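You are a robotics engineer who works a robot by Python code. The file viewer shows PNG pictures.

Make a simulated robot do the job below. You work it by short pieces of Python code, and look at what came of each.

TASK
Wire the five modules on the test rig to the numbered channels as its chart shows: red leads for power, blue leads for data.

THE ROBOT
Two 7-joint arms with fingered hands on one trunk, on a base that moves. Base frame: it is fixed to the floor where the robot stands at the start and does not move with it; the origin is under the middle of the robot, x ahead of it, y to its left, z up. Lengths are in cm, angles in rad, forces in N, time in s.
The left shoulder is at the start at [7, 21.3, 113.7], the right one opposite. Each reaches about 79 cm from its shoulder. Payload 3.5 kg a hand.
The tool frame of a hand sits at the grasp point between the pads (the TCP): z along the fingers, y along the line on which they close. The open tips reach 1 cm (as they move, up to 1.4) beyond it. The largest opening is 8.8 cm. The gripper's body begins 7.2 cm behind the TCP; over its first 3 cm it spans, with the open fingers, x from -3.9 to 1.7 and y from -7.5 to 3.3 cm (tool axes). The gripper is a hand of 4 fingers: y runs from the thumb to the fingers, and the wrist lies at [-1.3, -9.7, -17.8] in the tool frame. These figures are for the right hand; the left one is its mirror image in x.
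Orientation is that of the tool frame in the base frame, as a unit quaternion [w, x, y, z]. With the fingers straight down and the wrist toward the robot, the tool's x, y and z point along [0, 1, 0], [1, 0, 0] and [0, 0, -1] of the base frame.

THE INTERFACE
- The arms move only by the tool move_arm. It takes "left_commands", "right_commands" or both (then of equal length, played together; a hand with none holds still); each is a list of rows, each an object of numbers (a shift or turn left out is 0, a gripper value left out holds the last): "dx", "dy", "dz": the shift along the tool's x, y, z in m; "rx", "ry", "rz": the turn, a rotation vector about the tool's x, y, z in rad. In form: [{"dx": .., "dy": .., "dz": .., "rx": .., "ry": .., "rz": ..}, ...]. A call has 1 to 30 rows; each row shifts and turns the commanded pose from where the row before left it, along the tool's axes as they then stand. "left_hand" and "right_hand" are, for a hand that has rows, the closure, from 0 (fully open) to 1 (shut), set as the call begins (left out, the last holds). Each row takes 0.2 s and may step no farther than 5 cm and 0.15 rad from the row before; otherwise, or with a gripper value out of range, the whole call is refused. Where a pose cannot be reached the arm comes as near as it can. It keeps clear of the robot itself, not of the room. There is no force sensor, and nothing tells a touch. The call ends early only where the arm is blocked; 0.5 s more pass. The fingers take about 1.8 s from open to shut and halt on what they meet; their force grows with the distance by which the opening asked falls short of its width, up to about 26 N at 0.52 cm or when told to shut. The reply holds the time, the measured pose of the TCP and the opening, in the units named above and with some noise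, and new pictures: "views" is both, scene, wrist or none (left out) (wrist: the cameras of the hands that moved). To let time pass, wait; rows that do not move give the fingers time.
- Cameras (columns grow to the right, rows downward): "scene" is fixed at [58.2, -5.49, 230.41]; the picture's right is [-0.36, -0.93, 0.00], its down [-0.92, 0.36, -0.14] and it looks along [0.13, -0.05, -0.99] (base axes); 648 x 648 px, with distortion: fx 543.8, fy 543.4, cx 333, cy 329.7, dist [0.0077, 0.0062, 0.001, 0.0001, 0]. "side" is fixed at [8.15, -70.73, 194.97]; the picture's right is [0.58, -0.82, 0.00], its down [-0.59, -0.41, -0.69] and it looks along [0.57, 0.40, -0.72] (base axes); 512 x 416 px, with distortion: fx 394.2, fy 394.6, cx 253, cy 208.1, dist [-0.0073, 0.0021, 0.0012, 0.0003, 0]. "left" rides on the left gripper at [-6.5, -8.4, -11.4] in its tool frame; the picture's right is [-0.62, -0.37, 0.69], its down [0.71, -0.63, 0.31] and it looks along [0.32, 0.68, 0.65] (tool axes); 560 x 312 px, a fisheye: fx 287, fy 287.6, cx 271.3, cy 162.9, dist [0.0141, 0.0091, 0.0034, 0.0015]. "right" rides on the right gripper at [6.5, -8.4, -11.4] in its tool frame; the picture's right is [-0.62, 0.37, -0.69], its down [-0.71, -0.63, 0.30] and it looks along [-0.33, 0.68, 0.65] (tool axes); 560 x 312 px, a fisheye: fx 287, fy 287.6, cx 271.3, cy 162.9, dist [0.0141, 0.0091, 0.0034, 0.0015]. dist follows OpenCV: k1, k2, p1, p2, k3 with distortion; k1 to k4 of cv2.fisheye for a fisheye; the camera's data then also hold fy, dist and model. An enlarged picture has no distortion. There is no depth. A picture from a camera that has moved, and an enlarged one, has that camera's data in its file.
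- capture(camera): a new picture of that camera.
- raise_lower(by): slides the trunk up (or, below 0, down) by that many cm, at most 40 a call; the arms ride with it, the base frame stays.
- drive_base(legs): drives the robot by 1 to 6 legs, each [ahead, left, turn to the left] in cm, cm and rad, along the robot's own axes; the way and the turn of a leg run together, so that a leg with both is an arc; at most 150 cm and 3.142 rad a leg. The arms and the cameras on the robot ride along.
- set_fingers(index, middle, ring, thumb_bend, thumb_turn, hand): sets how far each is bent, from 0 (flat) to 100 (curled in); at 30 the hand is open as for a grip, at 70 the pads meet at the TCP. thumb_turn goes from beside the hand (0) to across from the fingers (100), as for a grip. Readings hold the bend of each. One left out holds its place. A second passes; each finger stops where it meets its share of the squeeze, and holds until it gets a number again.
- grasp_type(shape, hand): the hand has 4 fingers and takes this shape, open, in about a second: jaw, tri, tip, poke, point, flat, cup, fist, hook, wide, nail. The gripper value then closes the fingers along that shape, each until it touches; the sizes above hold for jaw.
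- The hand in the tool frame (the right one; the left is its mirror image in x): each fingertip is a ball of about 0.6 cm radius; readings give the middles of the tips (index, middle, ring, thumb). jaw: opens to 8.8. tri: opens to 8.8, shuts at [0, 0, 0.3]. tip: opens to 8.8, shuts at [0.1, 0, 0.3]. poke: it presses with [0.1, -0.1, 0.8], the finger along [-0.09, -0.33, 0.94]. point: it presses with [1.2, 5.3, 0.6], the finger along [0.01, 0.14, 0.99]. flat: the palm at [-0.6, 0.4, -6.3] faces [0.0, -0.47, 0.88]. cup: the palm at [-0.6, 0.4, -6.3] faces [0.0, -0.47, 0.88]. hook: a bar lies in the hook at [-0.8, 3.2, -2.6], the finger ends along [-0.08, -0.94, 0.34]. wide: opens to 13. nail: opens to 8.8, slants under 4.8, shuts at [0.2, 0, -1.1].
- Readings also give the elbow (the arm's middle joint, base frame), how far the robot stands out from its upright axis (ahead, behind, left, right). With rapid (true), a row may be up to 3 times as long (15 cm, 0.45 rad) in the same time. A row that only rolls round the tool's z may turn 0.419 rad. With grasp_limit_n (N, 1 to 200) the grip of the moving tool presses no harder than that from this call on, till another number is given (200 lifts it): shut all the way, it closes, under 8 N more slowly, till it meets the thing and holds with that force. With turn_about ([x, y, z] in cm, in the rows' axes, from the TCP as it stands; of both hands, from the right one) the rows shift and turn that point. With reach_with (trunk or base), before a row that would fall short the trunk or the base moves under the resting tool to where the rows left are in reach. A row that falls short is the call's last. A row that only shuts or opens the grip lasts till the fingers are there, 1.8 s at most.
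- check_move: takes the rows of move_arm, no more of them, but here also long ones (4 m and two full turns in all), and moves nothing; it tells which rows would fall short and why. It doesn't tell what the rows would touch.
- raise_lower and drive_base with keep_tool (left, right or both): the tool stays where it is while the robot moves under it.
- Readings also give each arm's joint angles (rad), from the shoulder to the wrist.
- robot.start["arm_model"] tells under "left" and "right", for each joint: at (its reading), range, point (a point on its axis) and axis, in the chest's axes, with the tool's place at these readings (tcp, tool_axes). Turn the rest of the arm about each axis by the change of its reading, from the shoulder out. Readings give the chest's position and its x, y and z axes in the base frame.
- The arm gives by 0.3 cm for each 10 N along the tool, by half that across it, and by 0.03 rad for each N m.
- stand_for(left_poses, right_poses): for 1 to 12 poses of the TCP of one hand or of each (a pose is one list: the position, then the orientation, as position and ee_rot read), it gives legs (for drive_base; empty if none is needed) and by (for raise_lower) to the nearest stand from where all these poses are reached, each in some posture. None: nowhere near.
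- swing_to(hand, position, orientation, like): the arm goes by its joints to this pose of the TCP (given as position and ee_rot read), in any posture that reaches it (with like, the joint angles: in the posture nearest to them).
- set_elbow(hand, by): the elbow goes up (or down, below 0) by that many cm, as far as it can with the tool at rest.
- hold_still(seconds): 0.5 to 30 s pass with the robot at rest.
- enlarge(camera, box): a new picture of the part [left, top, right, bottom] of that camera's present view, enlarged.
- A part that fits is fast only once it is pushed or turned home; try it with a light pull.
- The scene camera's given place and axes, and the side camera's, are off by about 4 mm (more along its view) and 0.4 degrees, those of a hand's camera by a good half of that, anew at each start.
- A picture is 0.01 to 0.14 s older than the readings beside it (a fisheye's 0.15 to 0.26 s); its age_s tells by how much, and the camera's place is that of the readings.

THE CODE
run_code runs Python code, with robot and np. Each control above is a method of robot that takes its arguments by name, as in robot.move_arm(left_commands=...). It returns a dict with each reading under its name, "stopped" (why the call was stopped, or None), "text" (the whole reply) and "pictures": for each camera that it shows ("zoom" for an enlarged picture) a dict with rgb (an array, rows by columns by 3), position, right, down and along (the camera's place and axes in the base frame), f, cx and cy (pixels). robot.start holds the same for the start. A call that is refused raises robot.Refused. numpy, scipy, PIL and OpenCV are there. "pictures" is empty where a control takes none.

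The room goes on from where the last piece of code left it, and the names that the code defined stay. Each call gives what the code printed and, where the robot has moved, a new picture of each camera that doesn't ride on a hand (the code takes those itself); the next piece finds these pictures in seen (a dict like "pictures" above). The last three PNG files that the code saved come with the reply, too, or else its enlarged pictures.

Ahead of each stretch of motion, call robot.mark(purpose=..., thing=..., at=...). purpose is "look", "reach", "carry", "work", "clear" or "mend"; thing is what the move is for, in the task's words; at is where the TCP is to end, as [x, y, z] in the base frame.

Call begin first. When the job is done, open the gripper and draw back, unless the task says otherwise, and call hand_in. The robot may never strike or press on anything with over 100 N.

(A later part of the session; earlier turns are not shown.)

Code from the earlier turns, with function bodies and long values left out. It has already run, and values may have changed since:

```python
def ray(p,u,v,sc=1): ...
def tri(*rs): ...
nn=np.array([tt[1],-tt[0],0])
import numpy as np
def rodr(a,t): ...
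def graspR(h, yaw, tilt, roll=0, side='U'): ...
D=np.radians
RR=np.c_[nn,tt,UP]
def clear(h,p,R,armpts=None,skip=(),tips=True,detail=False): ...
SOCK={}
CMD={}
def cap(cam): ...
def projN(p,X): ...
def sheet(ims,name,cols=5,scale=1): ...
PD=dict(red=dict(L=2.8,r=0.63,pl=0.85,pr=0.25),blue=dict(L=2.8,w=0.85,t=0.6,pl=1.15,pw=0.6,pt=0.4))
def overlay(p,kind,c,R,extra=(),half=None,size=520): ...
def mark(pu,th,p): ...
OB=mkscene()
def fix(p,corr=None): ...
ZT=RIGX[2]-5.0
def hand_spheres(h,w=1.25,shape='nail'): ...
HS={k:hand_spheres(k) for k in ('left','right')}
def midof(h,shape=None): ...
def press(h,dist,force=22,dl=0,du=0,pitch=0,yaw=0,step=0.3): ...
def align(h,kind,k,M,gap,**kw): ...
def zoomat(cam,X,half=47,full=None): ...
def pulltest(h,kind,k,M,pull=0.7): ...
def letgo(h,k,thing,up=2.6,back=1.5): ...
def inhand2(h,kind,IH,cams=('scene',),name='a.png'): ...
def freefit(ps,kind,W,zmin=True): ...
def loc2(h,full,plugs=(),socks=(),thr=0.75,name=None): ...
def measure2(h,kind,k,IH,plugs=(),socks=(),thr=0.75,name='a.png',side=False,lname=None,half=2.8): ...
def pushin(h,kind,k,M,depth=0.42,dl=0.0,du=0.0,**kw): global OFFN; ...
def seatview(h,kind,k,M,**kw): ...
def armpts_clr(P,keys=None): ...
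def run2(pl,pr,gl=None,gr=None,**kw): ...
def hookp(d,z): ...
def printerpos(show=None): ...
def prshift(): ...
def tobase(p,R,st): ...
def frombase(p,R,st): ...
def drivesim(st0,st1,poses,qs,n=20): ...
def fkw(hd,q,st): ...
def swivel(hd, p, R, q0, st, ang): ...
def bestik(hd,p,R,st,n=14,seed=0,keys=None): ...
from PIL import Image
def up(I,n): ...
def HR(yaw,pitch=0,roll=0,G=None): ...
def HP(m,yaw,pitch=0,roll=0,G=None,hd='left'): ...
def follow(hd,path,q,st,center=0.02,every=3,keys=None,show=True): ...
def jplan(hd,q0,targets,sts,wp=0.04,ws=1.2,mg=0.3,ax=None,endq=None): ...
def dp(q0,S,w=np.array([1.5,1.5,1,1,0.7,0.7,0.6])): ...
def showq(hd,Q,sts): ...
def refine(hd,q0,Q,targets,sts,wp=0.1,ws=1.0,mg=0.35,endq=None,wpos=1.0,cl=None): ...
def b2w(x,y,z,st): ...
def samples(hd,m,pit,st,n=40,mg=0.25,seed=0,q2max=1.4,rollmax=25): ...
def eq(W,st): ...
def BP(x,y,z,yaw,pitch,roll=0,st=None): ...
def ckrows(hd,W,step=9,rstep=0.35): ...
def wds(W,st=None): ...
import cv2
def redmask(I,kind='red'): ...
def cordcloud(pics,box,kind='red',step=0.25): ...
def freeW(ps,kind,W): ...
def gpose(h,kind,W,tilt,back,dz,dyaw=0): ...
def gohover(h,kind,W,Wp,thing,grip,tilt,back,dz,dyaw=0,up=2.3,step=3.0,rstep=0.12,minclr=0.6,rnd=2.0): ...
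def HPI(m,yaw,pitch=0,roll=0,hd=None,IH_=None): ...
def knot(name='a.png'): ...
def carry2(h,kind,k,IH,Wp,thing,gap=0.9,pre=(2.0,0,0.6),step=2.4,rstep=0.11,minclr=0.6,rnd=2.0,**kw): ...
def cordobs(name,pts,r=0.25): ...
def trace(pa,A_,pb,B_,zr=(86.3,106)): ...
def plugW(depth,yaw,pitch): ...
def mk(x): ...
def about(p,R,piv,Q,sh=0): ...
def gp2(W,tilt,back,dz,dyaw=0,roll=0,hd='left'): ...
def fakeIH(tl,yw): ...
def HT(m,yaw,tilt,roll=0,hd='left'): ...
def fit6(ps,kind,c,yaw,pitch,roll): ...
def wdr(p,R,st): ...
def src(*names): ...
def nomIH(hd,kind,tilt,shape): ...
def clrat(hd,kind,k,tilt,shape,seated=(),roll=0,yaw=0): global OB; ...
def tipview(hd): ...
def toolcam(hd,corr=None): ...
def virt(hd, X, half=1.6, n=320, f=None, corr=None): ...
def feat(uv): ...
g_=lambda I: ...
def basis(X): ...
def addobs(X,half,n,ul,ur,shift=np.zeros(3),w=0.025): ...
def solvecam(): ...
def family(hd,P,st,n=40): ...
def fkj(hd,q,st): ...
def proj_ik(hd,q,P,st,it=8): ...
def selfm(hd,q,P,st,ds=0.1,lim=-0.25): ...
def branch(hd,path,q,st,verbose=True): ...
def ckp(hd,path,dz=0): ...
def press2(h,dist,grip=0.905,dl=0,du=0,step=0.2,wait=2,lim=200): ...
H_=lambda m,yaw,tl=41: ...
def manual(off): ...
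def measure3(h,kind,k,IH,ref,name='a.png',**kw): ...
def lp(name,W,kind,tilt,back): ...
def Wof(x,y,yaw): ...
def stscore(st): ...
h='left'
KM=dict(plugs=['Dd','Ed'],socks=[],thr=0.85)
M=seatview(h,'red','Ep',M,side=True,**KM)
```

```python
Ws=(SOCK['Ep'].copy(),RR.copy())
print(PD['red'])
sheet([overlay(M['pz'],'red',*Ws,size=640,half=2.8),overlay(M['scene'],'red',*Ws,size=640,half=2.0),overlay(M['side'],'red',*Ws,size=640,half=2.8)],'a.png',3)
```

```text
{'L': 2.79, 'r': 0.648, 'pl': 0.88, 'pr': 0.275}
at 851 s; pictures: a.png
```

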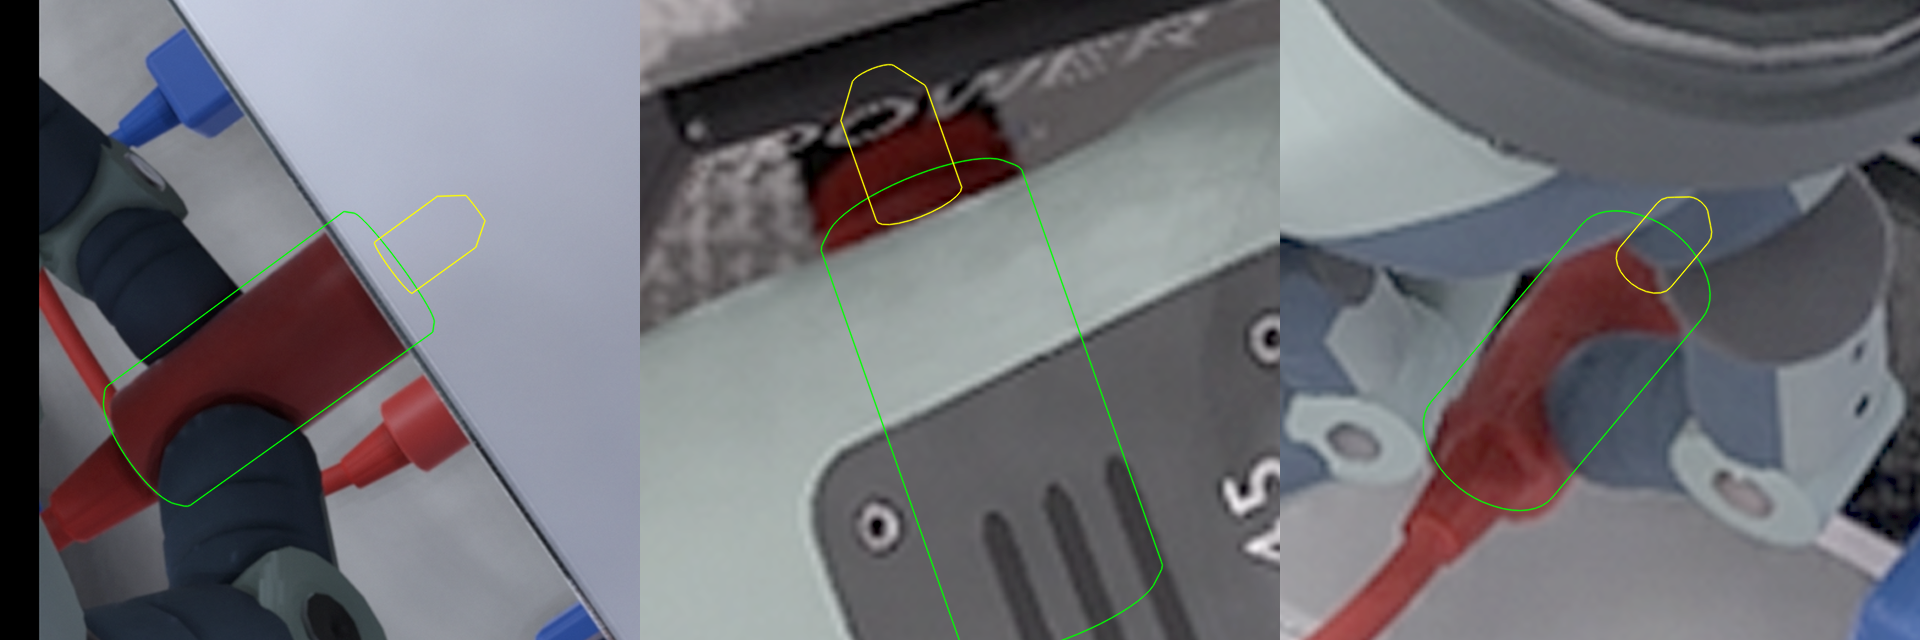

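```python
pulltest(h,'red','Ep',M,0.7)
```

```text
left t=852.5 at [ 92.73 -52.68 101.54] err [0.08 0.04 0.16] rot err deg [ 0.08  0.1  -0.17] open 0.73
hand moved [-0.45  0.2   0.06]
at 853 s; pictures: scene, side, a.png
```

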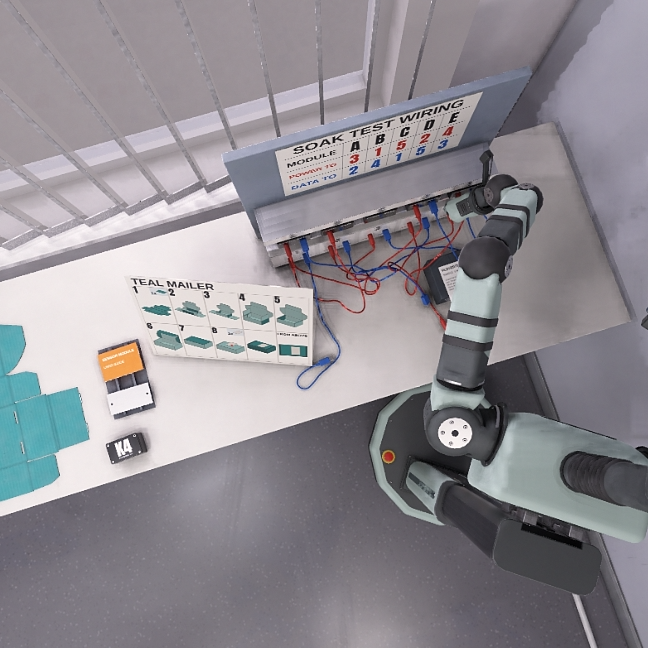

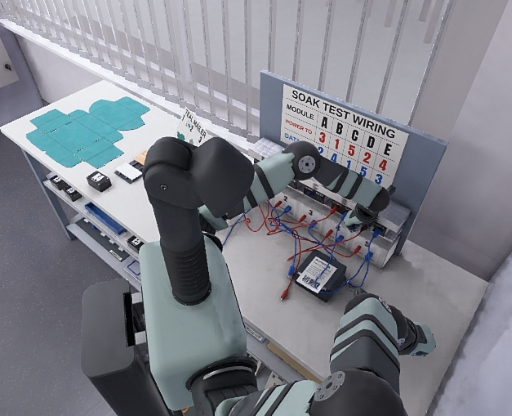

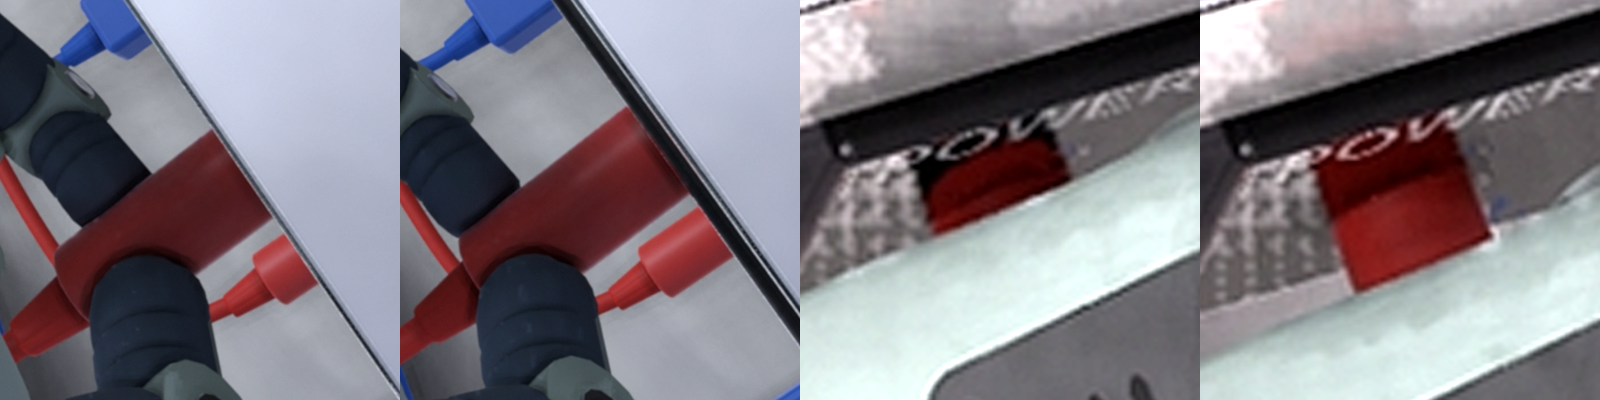

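```python
letgo(h,'Ep','red plug in E POWER')
ps=[zoomat('scene',np.array([78,-36,ZT+1]),130),zoomat('side',np.array([78,-36,ZT+1]),100),cap(h)]
print([p['rgb'].shape for p in ps])
sheet([p['rgb'] for p in ps],'a.png',3)
```

```text
open 1.76 tips [-0.19, 1.5, -0.99] [-0.24, -1.62, -1.21] None
left t=855.8 at [ 91.01 -52.56 104.34] err [-0.14  0.04  0.36] rot err deg [ 0.08  0.1  -0.17] open 1.77
[(648, 648, 3), (416, 512, 3), (312, 560, 3)]
at 856 s; pictures: scene, side, a.png
```

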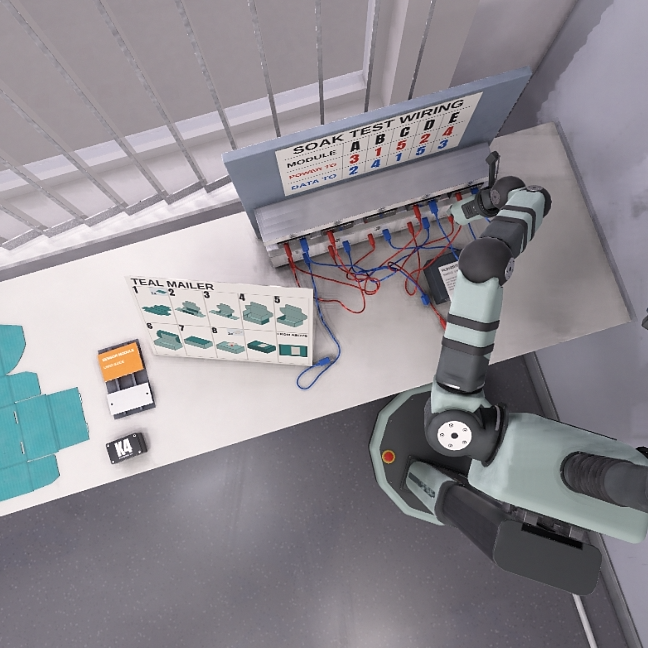

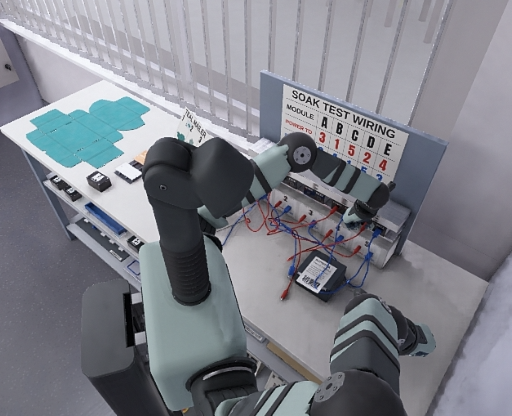

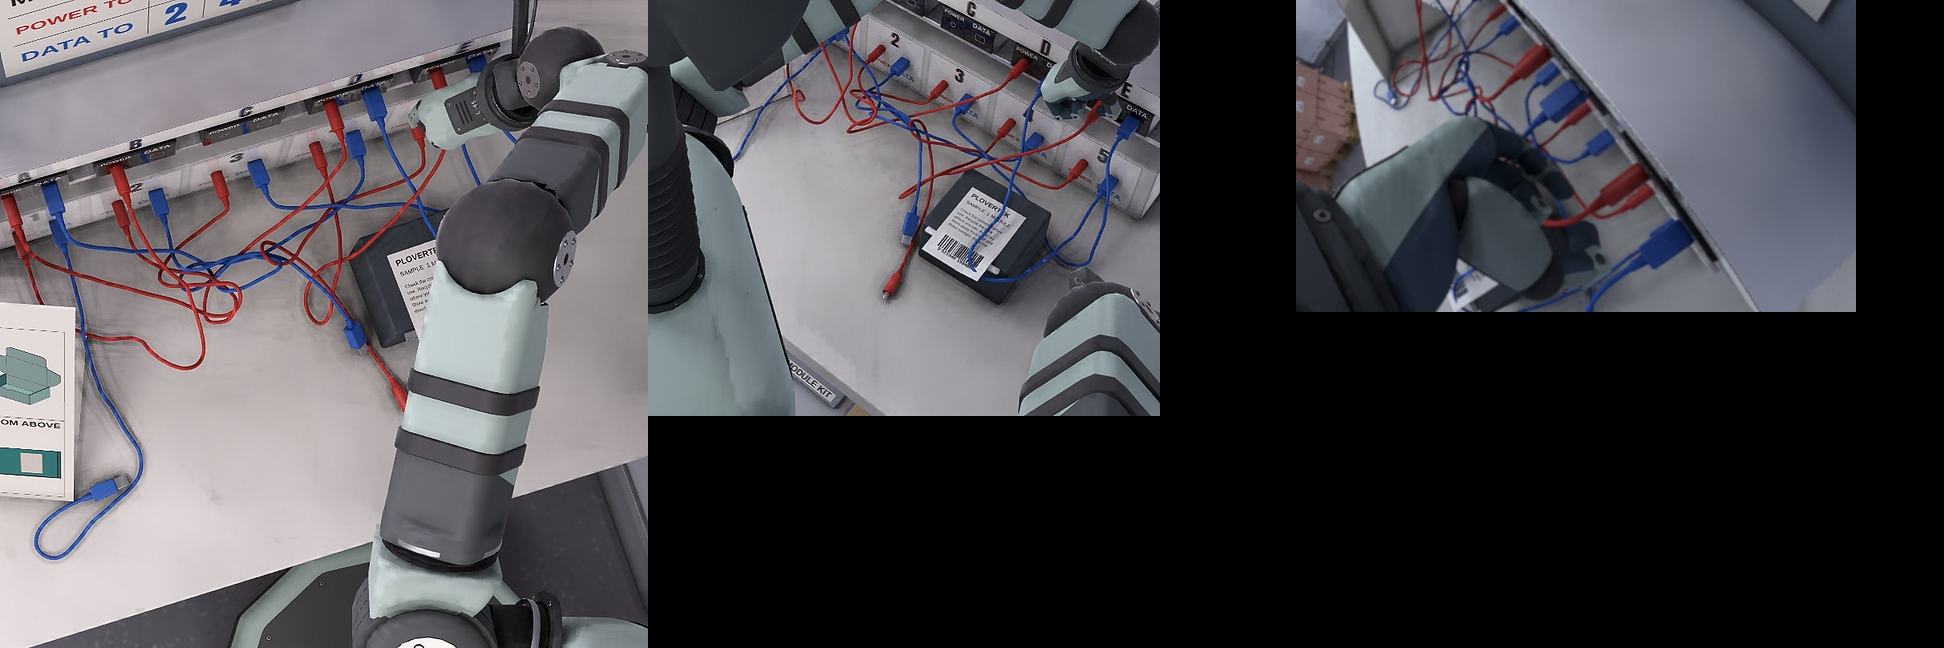

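```python
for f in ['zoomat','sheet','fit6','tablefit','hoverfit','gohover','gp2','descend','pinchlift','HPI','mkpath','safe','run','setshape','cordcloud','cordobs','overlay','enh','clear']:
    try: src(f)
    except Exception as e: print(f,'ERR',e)
c0=np.array([81,-37,ZT+2])
s1=zoomat('scene',c0,54); s2=zoomat('side',c0,48)
sheet([Image.fromarray(s1['rgb']).resize((960,960),Image.BICUBIC) if False else cv2.resize(s1['rgb'],(960,960),interpolation=cv2.INTER_CUBIC),cv2.resize(s2['rgb'],(1024,832),interpolation=cv2.INTER_CUBIC)],'a.png',2)
```

```text
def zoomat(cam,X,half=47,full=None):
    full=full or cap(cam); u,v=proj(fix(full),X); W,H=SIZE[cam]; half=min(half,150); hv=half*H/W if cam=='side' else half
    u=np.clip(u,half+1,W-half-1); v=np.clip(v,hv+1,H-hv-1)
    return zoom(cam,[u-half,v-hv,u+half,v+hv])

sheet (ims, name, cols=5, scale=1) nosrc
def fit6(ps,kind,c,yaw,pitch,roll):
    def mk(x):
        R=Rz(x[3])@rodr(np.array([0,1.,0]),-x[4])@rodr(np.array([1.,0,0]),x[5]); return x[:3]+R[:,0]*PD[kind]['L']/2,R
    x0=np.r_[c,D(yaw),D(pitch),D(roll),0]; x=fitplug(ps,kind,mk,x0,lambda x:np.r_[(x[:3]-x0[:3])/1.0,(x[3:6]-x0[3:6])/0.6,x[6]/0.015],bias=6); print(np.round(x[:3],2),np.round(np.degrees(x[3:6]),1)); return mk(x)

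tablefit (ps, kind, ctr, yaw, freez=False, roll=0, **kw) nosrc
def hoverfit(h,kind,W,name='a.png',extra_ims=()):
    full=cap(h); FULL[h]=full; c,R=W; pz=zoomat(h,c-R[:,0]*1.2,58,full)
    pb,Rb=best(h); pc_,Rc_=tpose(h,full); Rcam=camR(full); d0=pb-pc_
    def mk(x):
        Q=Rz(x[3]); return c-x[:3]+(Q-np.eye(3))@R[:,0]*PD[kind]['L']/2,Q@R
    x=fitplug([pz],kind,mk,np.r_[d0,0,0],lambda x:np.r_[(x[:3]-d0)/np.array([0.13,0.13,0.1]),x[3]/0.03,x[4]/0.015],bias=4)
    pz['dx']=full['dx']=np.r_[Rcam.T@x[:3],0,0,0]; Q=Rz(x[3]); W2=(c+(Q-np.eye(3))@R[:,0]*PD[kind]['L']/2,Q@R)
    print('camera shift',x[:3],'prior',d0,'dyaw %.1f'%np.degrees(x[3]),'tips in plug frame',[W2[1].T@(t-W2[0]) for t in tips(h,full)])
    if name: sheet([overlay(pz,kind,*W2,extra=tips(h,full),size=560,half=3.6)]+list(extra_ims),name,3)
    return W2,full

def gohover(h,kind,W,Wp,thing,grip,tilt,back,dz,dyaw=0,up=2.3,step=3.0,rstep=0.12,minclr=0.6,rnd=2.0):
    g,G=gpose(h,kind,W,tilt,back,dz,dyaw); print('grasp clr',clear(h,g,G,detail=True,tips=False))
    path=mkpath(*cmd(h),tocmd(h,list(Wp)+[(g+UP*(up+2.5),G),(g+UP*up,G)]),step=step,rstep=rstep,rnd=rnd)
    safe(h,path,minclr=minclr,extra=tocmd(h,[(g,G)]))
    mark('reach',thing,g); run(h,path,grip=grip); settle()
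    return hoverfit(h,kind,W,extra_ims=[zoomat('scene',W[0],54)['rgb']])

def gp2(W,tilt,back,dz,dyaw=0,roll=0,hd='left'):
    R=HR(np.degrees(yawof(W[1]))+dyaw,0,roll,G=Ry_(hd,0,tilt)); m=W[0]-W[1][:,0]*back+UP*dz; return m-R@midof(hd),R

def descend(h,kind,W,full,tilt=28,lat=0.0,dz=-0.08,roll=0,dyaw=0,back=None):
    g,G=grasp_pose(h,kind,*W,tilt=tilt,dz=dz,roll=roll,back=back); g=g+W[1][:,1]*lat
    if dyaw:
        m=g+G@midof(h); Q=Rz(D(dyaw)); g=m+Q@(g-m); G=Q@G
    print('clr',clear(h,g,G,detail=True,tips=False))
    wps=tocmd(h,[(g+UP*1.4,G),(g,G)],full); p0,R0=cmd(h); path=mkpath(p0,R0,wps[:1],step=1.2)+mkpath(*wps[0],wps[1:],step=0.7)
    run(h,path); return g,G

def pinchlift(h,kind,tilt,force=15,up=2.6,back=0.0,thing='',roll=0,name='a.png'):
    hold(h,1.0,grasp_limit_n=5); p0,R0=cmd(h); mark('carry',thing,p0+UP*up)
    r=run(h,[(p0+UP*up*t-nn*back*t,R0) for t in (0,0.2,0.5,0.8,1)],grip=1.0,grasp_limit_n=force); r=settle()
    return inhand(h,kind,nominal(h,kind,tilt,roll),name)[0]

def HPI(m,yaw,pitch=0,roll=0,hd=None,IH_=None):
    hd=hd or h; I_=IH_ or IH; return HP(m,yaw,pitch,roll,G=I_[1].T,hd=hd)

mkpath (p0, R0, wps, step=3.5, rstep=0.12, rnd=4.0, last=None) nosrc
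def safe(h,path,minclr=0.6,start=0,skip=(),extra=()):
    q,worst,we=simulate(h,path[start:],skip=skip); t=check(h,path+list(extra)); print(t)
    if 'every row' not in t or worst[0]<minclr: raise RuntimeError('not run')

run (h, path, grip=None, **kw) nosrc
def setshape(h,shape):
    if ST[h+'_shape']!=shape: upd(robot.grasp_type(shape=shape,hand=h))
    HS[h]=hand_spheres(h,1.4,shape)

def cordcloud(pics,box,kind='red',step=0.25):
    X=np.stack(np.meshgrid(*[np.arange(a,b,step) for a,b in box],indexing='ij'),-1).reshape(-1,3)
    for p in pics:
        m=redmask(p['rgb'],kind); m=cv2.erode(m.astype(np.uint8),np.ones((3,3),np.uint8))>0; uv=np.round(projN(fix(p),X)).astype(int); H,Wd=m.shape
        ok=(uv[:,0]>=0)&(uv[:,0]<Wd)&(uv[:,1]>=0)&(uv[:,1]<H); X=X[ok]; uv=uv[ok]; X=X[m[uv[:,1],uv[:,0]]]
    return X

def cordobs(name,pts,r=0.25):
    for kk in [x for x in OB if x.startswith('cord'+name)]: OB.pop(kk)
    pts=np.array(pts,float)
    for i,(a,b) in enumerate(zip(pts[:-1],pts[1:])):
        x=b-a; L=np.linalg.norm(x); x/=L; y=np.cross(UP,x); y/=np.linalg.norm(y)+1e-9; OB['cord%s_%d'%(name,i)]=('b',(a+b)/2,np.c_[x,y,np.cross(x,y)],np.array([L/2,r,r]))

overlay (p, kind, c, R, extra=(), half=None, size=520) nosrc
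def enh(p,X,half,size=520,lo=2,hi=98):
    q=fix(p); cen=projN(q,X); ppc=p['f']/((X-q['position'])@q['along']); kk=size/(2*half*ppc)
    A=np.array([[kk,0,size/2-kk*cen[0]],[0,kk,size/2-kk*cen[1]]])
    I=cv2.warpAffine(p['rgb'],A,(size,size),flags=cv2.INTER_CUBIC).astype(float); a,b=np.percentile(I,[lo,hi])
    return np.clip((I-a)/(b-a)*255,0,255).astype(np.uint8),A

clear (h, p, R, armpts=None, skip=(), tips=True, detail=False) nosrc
at 856 s; pictures: none, as the robot has not moved
```

```python
sheet([cv2.resize(s1['rgb'],(960,960),interpolation=cv2.INTER_CUBIC),cv2.resize(s2['rgb'],(984,800),interpolation=cv2.INTER_CUBIC)],'a.png',2)
print(list(OB.keys()))
```

```text
['table', 'rig', 'board', 'card', 'support', 'printer', 'label', 'wall', 'window', 'tray', 'K4', 'rigtop', 'mod0', 'mod1', 'mod2', 'mod3', 'mod4', 'plug1p', 'plug1d', 'plugAp', 'plug2p', 'plug2d', 'plugAd', 'plugBp', 'plug4p', 'plug3p', 'plugDp', 'plug5p', 'cordR4_0', 'cordR4_1', 'cordR4_2', 'cordR4_3', 'cordR4_4', 'cordR5_0', 'cordR5_1', 'cordR5_2', 'plug4d', 'cordR2_0', 'cordR2_1', 'cordR2_2', 'cordR2_3', 'cordR2_4', 'cordR2_5', 'cordR2_6', 'cordR3_0', 'cordR3_1', 'cordR3_2', 'cordR3_3', 'cordR3_4', 'cordR3_5', 'cordR3_6', 'cordB2_0', 'cordB2_1', 'cordB2_2', 'cordB2_3', 'cordB2_4', 'plug3d', 'plug5d', 'plugDd', 'cordB5a_0', 'cordB5a_1', 'cordB5a_2', 'plugEd', 'cordB5b_0', 'cordB5b_1', 'cordB5b_2', 'cordB5b_3', 'cordB5b_4', 'cordB4_0', 'cordB4_1', 'cordB4_2', 'cordB4_3', 'plugEp']
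at 856 s; pictures: a.png
```

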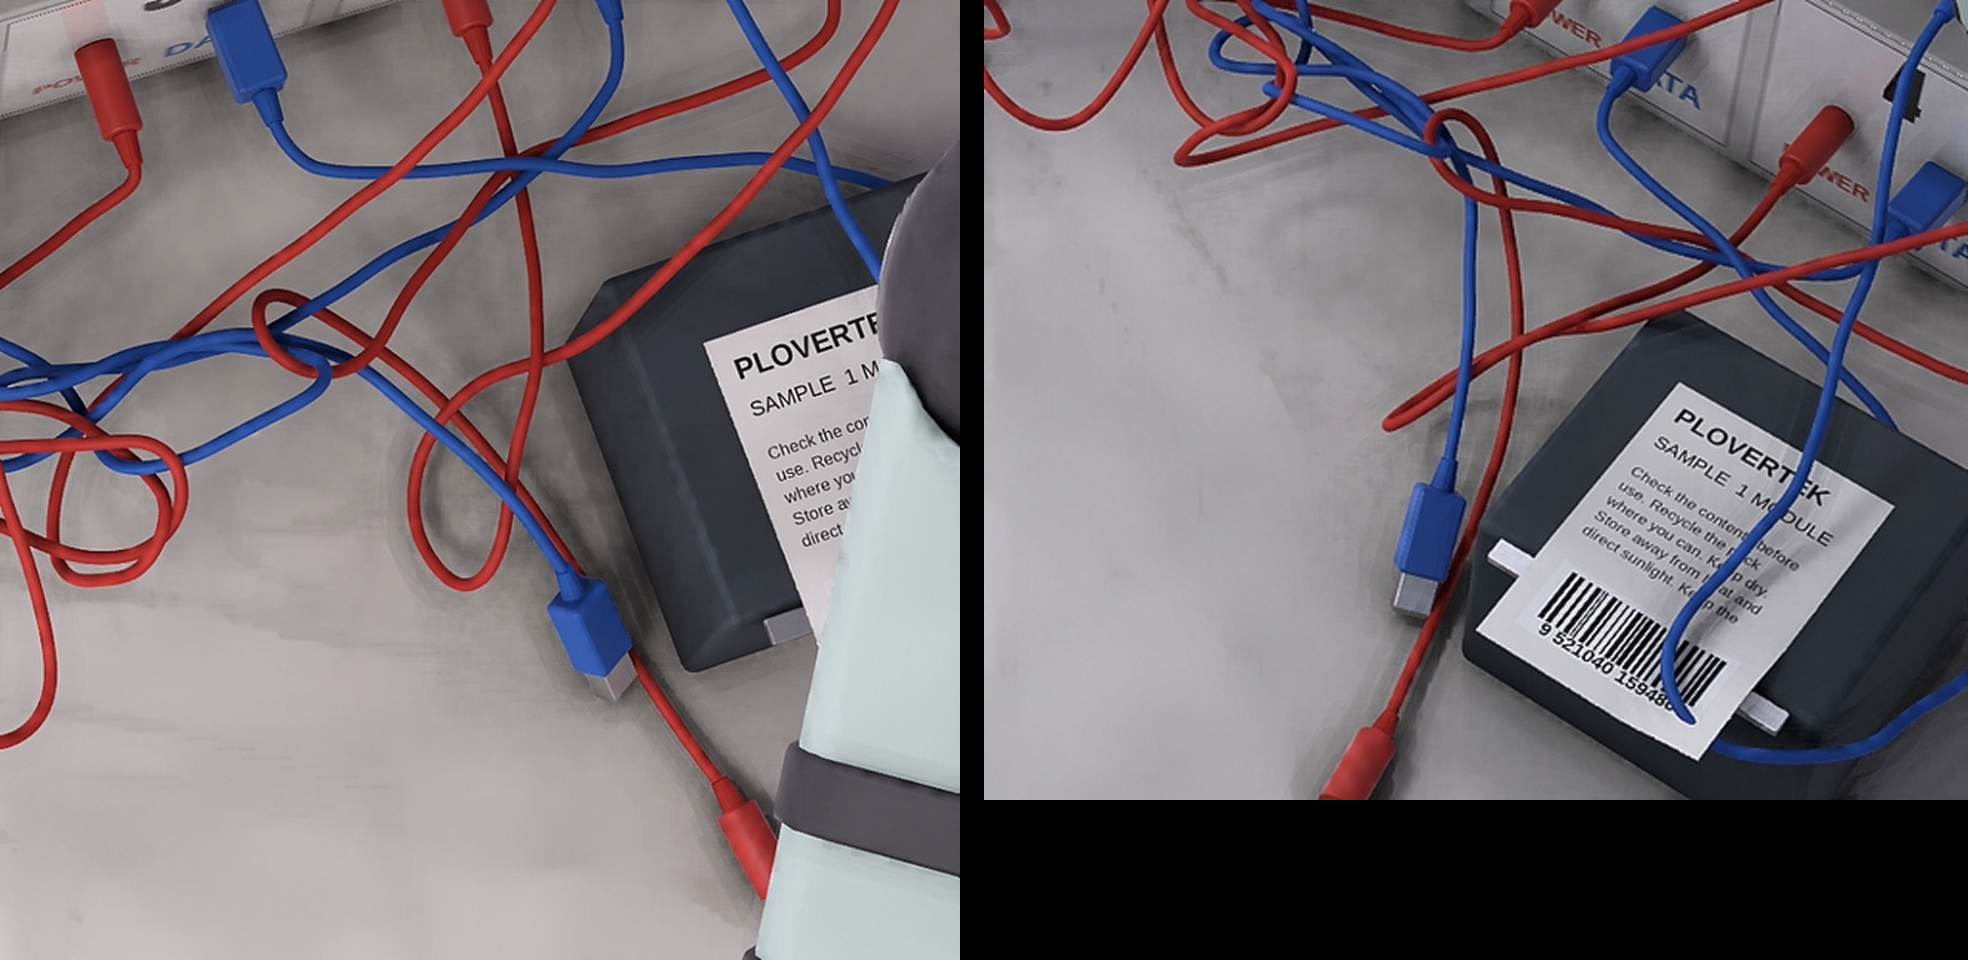

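```python
cb=tri([(fix(s1),np.array([590,622])*648/960),(fix(s2),np.array([1428-984,532])*512/984)]) if False else None
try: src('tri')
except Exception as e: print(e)
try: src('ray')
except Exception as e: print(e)
print(PD['blue'])
c1=np.array([88,-25,ZT+4])
k1=zoomat('scene',c1,54); k2=zoomat('side',c1,43)
sheet([cv2.resize(k1['rgb'],(960,960),interpolation=cv2.INTER_CUBIC),cv2.resize(k2['rgb'],(984,800),interpolation=cv2.INTER_CUBIC)],'a.png',2)
```

```text
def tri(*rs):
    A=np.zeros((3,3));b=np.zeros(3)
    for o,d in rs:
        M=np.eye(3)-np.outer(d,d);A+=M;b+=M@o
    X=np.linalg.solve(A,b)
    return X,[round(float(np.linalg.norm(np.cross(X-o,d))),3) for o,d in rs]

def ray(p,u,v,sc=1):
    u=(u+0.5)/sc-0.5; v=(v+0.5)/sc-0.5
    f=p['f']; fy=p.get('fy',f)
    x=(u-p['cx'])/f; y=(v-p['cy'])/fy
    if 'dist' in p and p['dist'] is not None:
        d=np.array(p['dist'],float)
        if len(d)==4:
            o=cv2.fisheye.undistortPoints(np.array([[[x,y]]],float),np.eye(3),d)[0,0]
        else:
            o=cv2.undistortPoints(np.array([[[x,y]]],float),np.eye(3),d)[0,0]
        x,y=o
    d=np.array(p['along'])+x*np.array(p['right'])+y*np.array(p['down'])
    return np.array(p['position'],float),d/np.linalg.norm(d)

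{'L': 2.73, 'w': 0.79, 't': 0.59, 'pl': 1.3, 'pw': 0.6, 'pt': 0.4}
at 856 s; pictures: a.png
```

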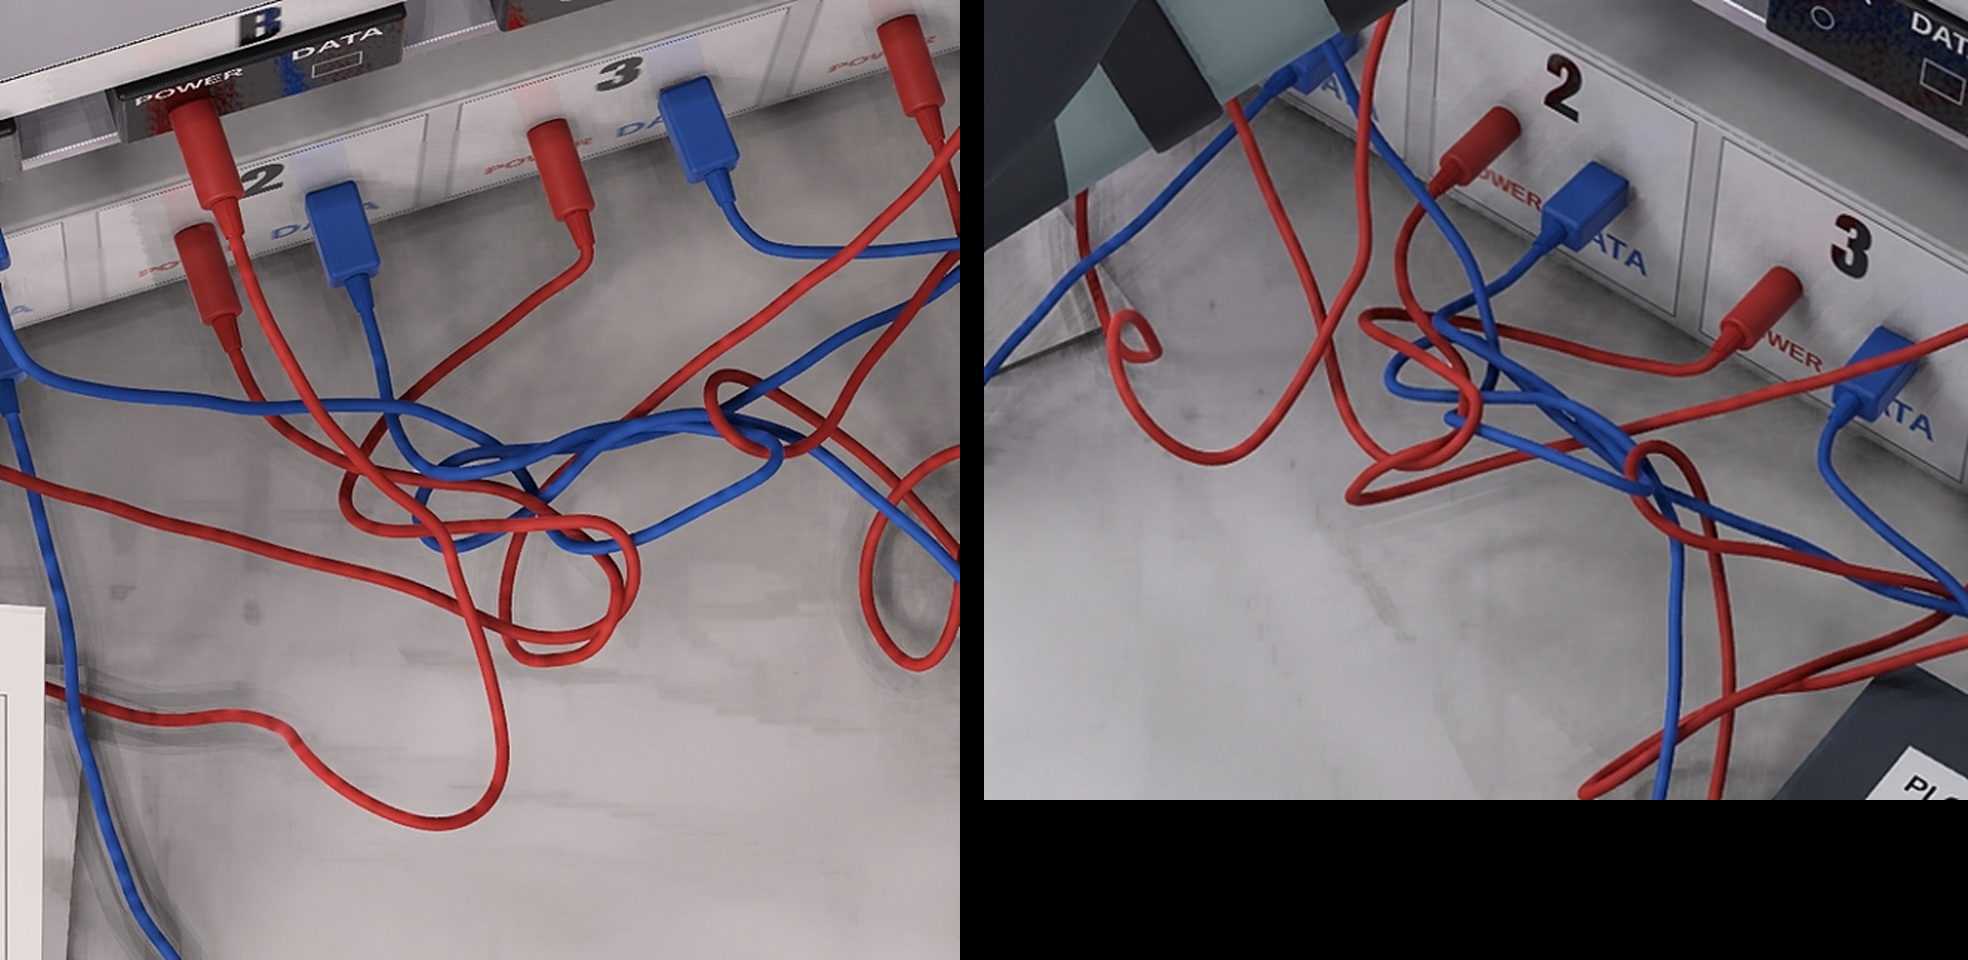

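```python
def T2(a,b,p1,p2):
    return tri(ray(fix(p1),*a,sc=960/648),ray(fix(p2),b[0]-984,b[1],sc=984/512))
for nm,a,b in [('body',(590,622),(1428,532)),('relief end',(563,563),(1449,462)),('tip',(612,688),(1415,605)),('cross R5',(440,424),(1466,368)),('clasp',(345,360),(1465,185)),('R5 loop end',(468,588),(1387,425)),('R3 loop top',(272,295),(1452,113))]:
    print(nm,T2(a,b,s1,s2))
cb=T2((590,622),(1428,532),s1,s2)[0]
z1=zoomat('scene',cb,54); z2=zoomat('side',cb,43)
best_=[]
for r0 in (-40,-15,15,40):
    Wb2=fit6([z1,z2],'blue',cb,-172,-25,r0); best_.append(Wb2)
sheet([overlay(p,'blue',*W_,size=480,half=3.2) for p in (z1,z2) for W_ in best_],'a.png',4)
```

```text
body (array([ 75.67, -38.36,  88.23]), [0.089, 0.089])
relief end (array([ 77.42, -37.97,  89.7 ]), [0.095, 0.095])
tip (array([ 73.96, -38.79,  86.44]), [0.162, 0.162])
cross R5 (array([ 82.58, -36.22,  87.96]), [0.61, 0.61])
clasp (array([ 84.9 , -33.68,  93.06]), [0.021, 0.021])
R5 loop end (array([ 77.93, -35.28,  88.94]), [0.002, 0.002])
R3 loop top (array([ 87.14, -32.12,  93.63]), [0.32, 0.32])
fit n [77, 80] med|r| 0.009 inl 1.00
[ 75.63 -38.35  88.25] [-165.6  -42.6  -17.6]
fit n [77, 80] med|r| 0.009 inl 1.00
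[ 75.63 -38.36  88.25] [-165.7  -42.7  -17.7]
fit n [55, 77] med|r| 0.014 inl 0.72
[ 75.6  -38.38  88.29] [-165.7  -42.6    3.5]
fit n [57, 76] med|r| 0.009 inl 0.92
[ 75.65 -38.35  88.25] [-165.9  -42.9   51.6]
at 856 s; pictures: a.png
```

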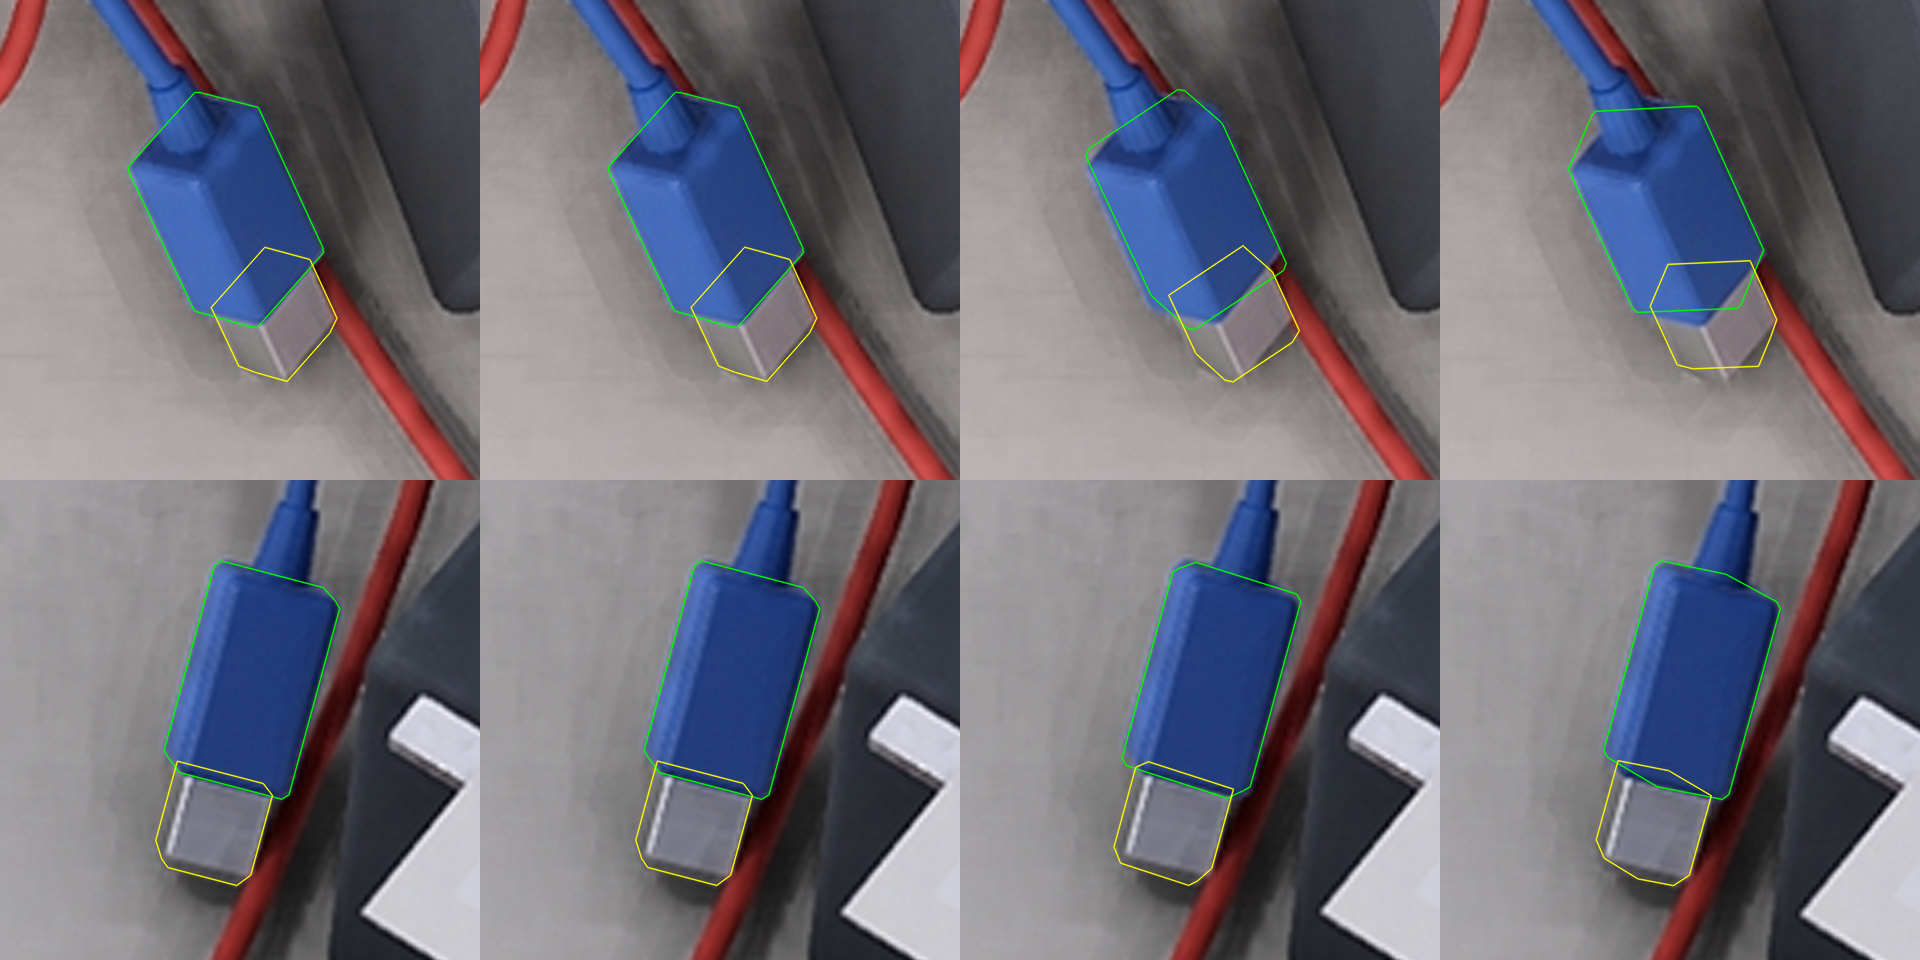

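```python
Wb2=best_[1]
print(OB['printer'],OB['label'])
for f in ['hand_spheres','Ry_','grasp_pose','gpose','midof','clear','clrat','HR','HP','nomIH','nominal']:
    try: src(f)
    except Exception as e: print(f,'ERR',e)
print(prshift())
```

```text
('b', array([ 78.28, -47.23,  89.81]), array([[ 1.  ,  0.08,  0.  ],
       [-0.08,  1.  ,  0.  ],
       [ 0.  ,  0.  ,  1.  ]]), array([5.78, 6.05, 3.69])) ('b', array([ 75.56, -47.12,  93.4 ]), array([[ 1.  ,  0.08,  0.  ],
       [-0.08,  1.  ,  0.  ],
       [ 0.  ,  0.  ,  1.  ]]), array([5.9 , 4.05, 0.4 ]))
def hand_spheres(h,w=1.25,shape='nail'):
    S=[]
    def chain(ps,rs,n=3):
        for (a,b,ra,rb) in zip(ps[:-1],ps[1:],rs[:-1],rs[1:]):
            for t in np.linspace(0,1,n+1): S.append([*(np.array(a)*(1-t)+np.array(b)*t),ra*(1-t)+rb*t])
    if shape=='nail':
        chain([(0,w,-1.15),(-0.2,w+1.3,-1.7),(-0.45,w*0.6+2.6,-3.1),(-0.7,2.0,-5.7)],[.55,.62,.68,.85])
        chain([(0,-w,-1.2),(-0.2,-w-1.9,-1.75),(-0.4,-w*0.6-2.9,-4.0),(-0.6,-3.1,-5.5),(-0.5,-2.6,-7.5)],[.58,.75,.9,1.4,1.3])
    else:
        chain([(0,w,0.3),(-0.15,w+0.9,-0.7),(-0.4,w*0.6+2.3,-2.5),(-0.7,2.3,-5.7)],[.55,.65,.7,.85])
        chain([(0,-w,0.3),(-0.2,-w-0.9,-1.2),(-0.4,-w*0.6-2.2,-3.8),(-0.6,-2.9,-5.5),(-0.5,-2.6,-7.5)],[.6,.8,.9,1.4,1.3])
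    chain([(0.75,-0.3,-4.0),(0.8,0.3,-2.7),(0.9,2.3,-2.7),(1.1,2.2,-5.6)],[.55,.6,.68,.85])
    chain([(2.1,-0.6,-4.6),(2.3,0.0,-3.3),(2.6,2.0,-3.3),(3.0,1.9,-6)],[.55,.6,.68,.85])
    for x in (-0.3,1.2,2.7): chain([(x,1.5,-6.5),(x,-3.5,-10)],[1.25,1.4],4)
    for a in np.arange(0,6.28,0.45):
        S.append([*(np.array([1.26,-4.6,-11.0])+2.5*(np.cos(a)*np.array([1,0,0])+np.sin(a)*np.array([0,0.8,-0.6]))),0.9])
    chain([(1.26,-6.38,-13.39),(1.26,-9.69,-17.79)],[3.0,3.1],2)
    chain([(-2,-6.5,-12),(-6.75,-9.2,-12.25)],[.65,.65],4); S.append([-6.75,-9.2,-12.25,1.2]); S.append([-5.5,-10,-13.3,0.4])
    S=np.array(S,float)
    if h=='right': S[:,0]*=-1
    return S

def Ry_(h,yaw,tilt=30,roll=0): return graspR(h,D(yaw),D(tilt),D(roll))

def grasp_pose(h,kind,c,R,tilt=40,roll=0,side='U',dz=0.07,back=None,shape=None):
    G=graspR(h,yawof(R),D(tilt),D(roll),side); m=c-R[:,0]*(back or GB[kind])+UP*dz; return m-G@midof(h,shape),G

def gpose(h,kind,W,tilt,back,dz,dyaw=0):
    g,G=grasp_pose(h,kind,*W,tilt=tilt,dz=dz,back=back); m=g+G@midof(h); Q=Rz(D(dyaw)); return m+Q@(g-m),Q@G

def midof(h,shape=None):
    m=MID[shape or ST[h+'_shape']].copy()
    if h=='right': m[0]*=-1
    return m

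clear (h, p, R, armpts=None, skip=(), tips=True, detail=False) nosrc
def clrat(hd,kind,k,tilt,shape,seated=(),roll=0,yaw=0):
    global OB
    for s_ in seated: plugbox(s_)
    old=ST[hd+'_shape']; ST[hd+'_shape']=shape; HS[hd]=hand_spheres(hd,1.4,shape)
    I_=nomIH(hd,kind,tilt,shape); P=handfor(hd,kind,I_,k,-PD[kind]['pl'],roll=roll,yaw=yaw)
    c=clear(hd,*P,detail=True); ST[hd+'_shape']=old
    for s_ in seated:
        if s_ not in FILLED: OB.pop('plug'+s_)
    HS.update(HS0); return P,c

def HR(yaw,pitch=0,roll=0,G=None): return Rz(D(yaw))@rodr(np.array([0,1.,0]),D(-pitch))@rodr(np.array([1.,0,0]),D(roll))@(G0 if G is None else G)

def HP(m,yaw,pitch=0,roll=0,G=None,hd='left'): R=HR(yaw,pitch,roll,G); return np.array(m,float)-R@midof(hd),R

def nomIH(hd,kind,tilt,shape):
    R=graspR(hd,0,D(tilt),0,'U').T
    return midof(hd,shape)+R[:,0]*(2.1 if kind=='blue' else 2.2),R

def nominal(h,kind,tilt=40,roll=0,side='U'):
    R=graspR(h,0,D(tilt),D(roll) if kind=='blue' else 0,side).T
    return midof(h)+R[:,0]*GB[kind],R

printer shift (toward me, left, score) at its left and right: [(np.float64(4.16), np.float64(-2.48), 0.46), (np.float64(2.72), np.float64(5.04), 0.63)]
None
at 856 s; pictures: a.png
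```

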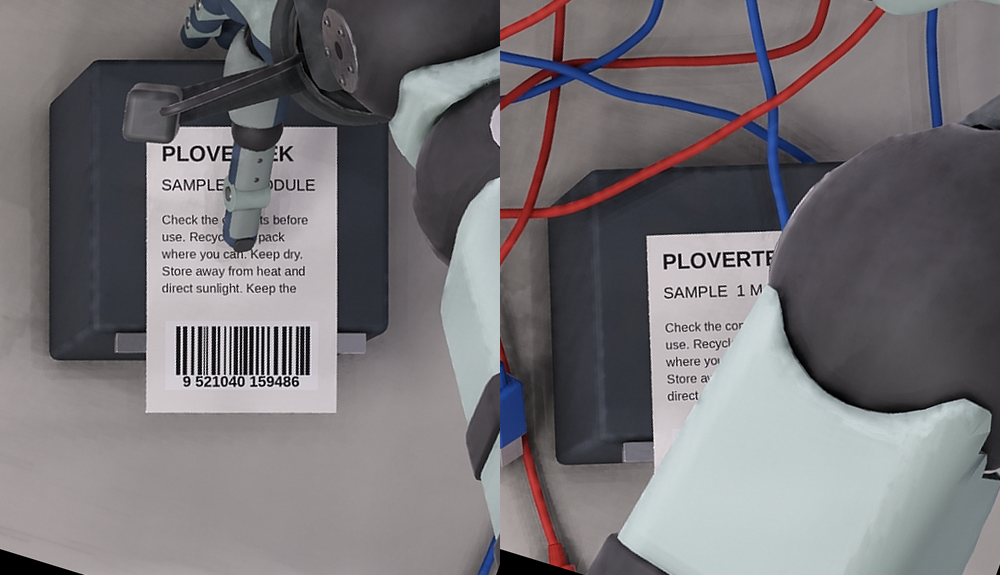

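```python
def drawbox(img,p,ob,sc,col=(0,255,0)):
    _,c,R,hw=ob; P=np.array([[i,j,k] for i in(-1,1) for j in(-1,1) for k in(-1,1)])*hw@R.T+c; uv=(projN(fix(p),P)+0.5)*sc-0.5
    for a in range(8):
        for b in range(a):
            if bin(a^b).count('1')==1: cv2.line(img,tuple(int(round(x)) for x in uv[a]),tuple(int(round(x)) for x in uv[b]),col,1,cv2.LINE_AA)
A=cv2.resize(s1['rgb'],(960,960),interpolation=cv2.INTER_CUBIC); B=cv2.resize(s2['rgb'],(984,800),interpolation=cv2.INTER_CUBIC)
for n in('printer','label'): drawbox(A,s1,OB[n],960/648); drawbox(B,s2,OB[n],984/512)
sheet([A,B],'a.png',2)
def gp6(W,tilt,back,dz=0,rroll=0,dyaw=0,shape='tip',hd='left',lat_=0):
    c,R=W; G=R@rodr(np.array([0,0,1.]),D(dyaw))@rodr(np.array([1.,0,0]),D(rroll))@graspR(hd,0,D(tilt),0,'U'); m=c-R[:,0]*back+R[:,2]*dz+R[:,1]*lat_
    return m-G@midof(hd,shape),G
HSsave=HS['left'].copy(); HS['left']=hand_spheres('left',1.7,'tip')
for tilt in(25,32,40):
    for rr in(0,10,18,25):
        g,G=gp6(Wb2,tilt,2.1,0,rr); c=clear('left',g,G,detail=True,tips=True)
        print(tilt,rr,{k:v for k,v in c.items() if k in('printer','label','table')},'z',np.round(G[:,2],2),'y',np.round(G[:,1],2))
HS['left']=HSsave
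```

```text
25 0 {'table': 1.7, 'printer': -2.0, 'label': -0.3} z [ 0.2   0.33 -0.92] y [ 0.44 -0.87 -0.22]
25 10 {'table': 1.9, 'printer': -1.7, 'label': 0.4} z [ 0.26  0.19 -0.95] y [ 0.33 -0.94 -0.1 ]
25 18 {'table': 2.0, 'printer': -1.5, 'label': 0.9} z [ 0.3   0.07 -0.95] y [ 0.24 -0.97  0.  ]
25 25 {'table': 1.9, 'printer': -1.2, 'label': 1.2} z [ 0.32 -0.04 -0.95] y [ 0.16 -0.98  0.09]
32 0 {'table': 1.7, 'printer': -1.8, 'label': 0.0} z [ 0.09  0.29 -0.95] y [ 0.44 -0.87 -0.22]
32 10 {'table': 1.9, 'printer': -1.6, 'label': 0.6} z [ 0.15  0.15 -0.98] y [ 0.33 -0.94 -0.1 ]
32 18 {'table': 2.0, 'printer': -1.3, 'label': 1.0} z [ 0.18  0.04 -0.98] y [ 0.24 -0.97  0.  ]
32 25 {'table': 1.8, 'printer': -1.1, 'label': 1.3} z [ 0.2  -0.06 -0.98] y [ 0.16 -0.98  0.09]
40 0 {'table': 1.7, 'printer': -1.6, 'label': 0.4} z [-0.04  0.23 -0.97] y [ 0.44 -0.87 -0.22]
40 10 {'table': 1.9, 'printer': -1.4, 'label': 0.9} z [ 0.02  0.11 -0.99] y [ 0.33 -0.94 -0.1 ]
40 18 {'table': 2.0, 'printer': -1.2, 'label': 1.1} z [ 0.05  0.01 -1.  ] y [ 0.24 -0.97  0.  ]
40 25 {'table': 1.8, 'printer': -1.0, 'label': 1.4} z [ 0.07 -0.08 -0.99] y [ 0.16 -0.98  0.09]
at 856 s; pictures: a.png
```

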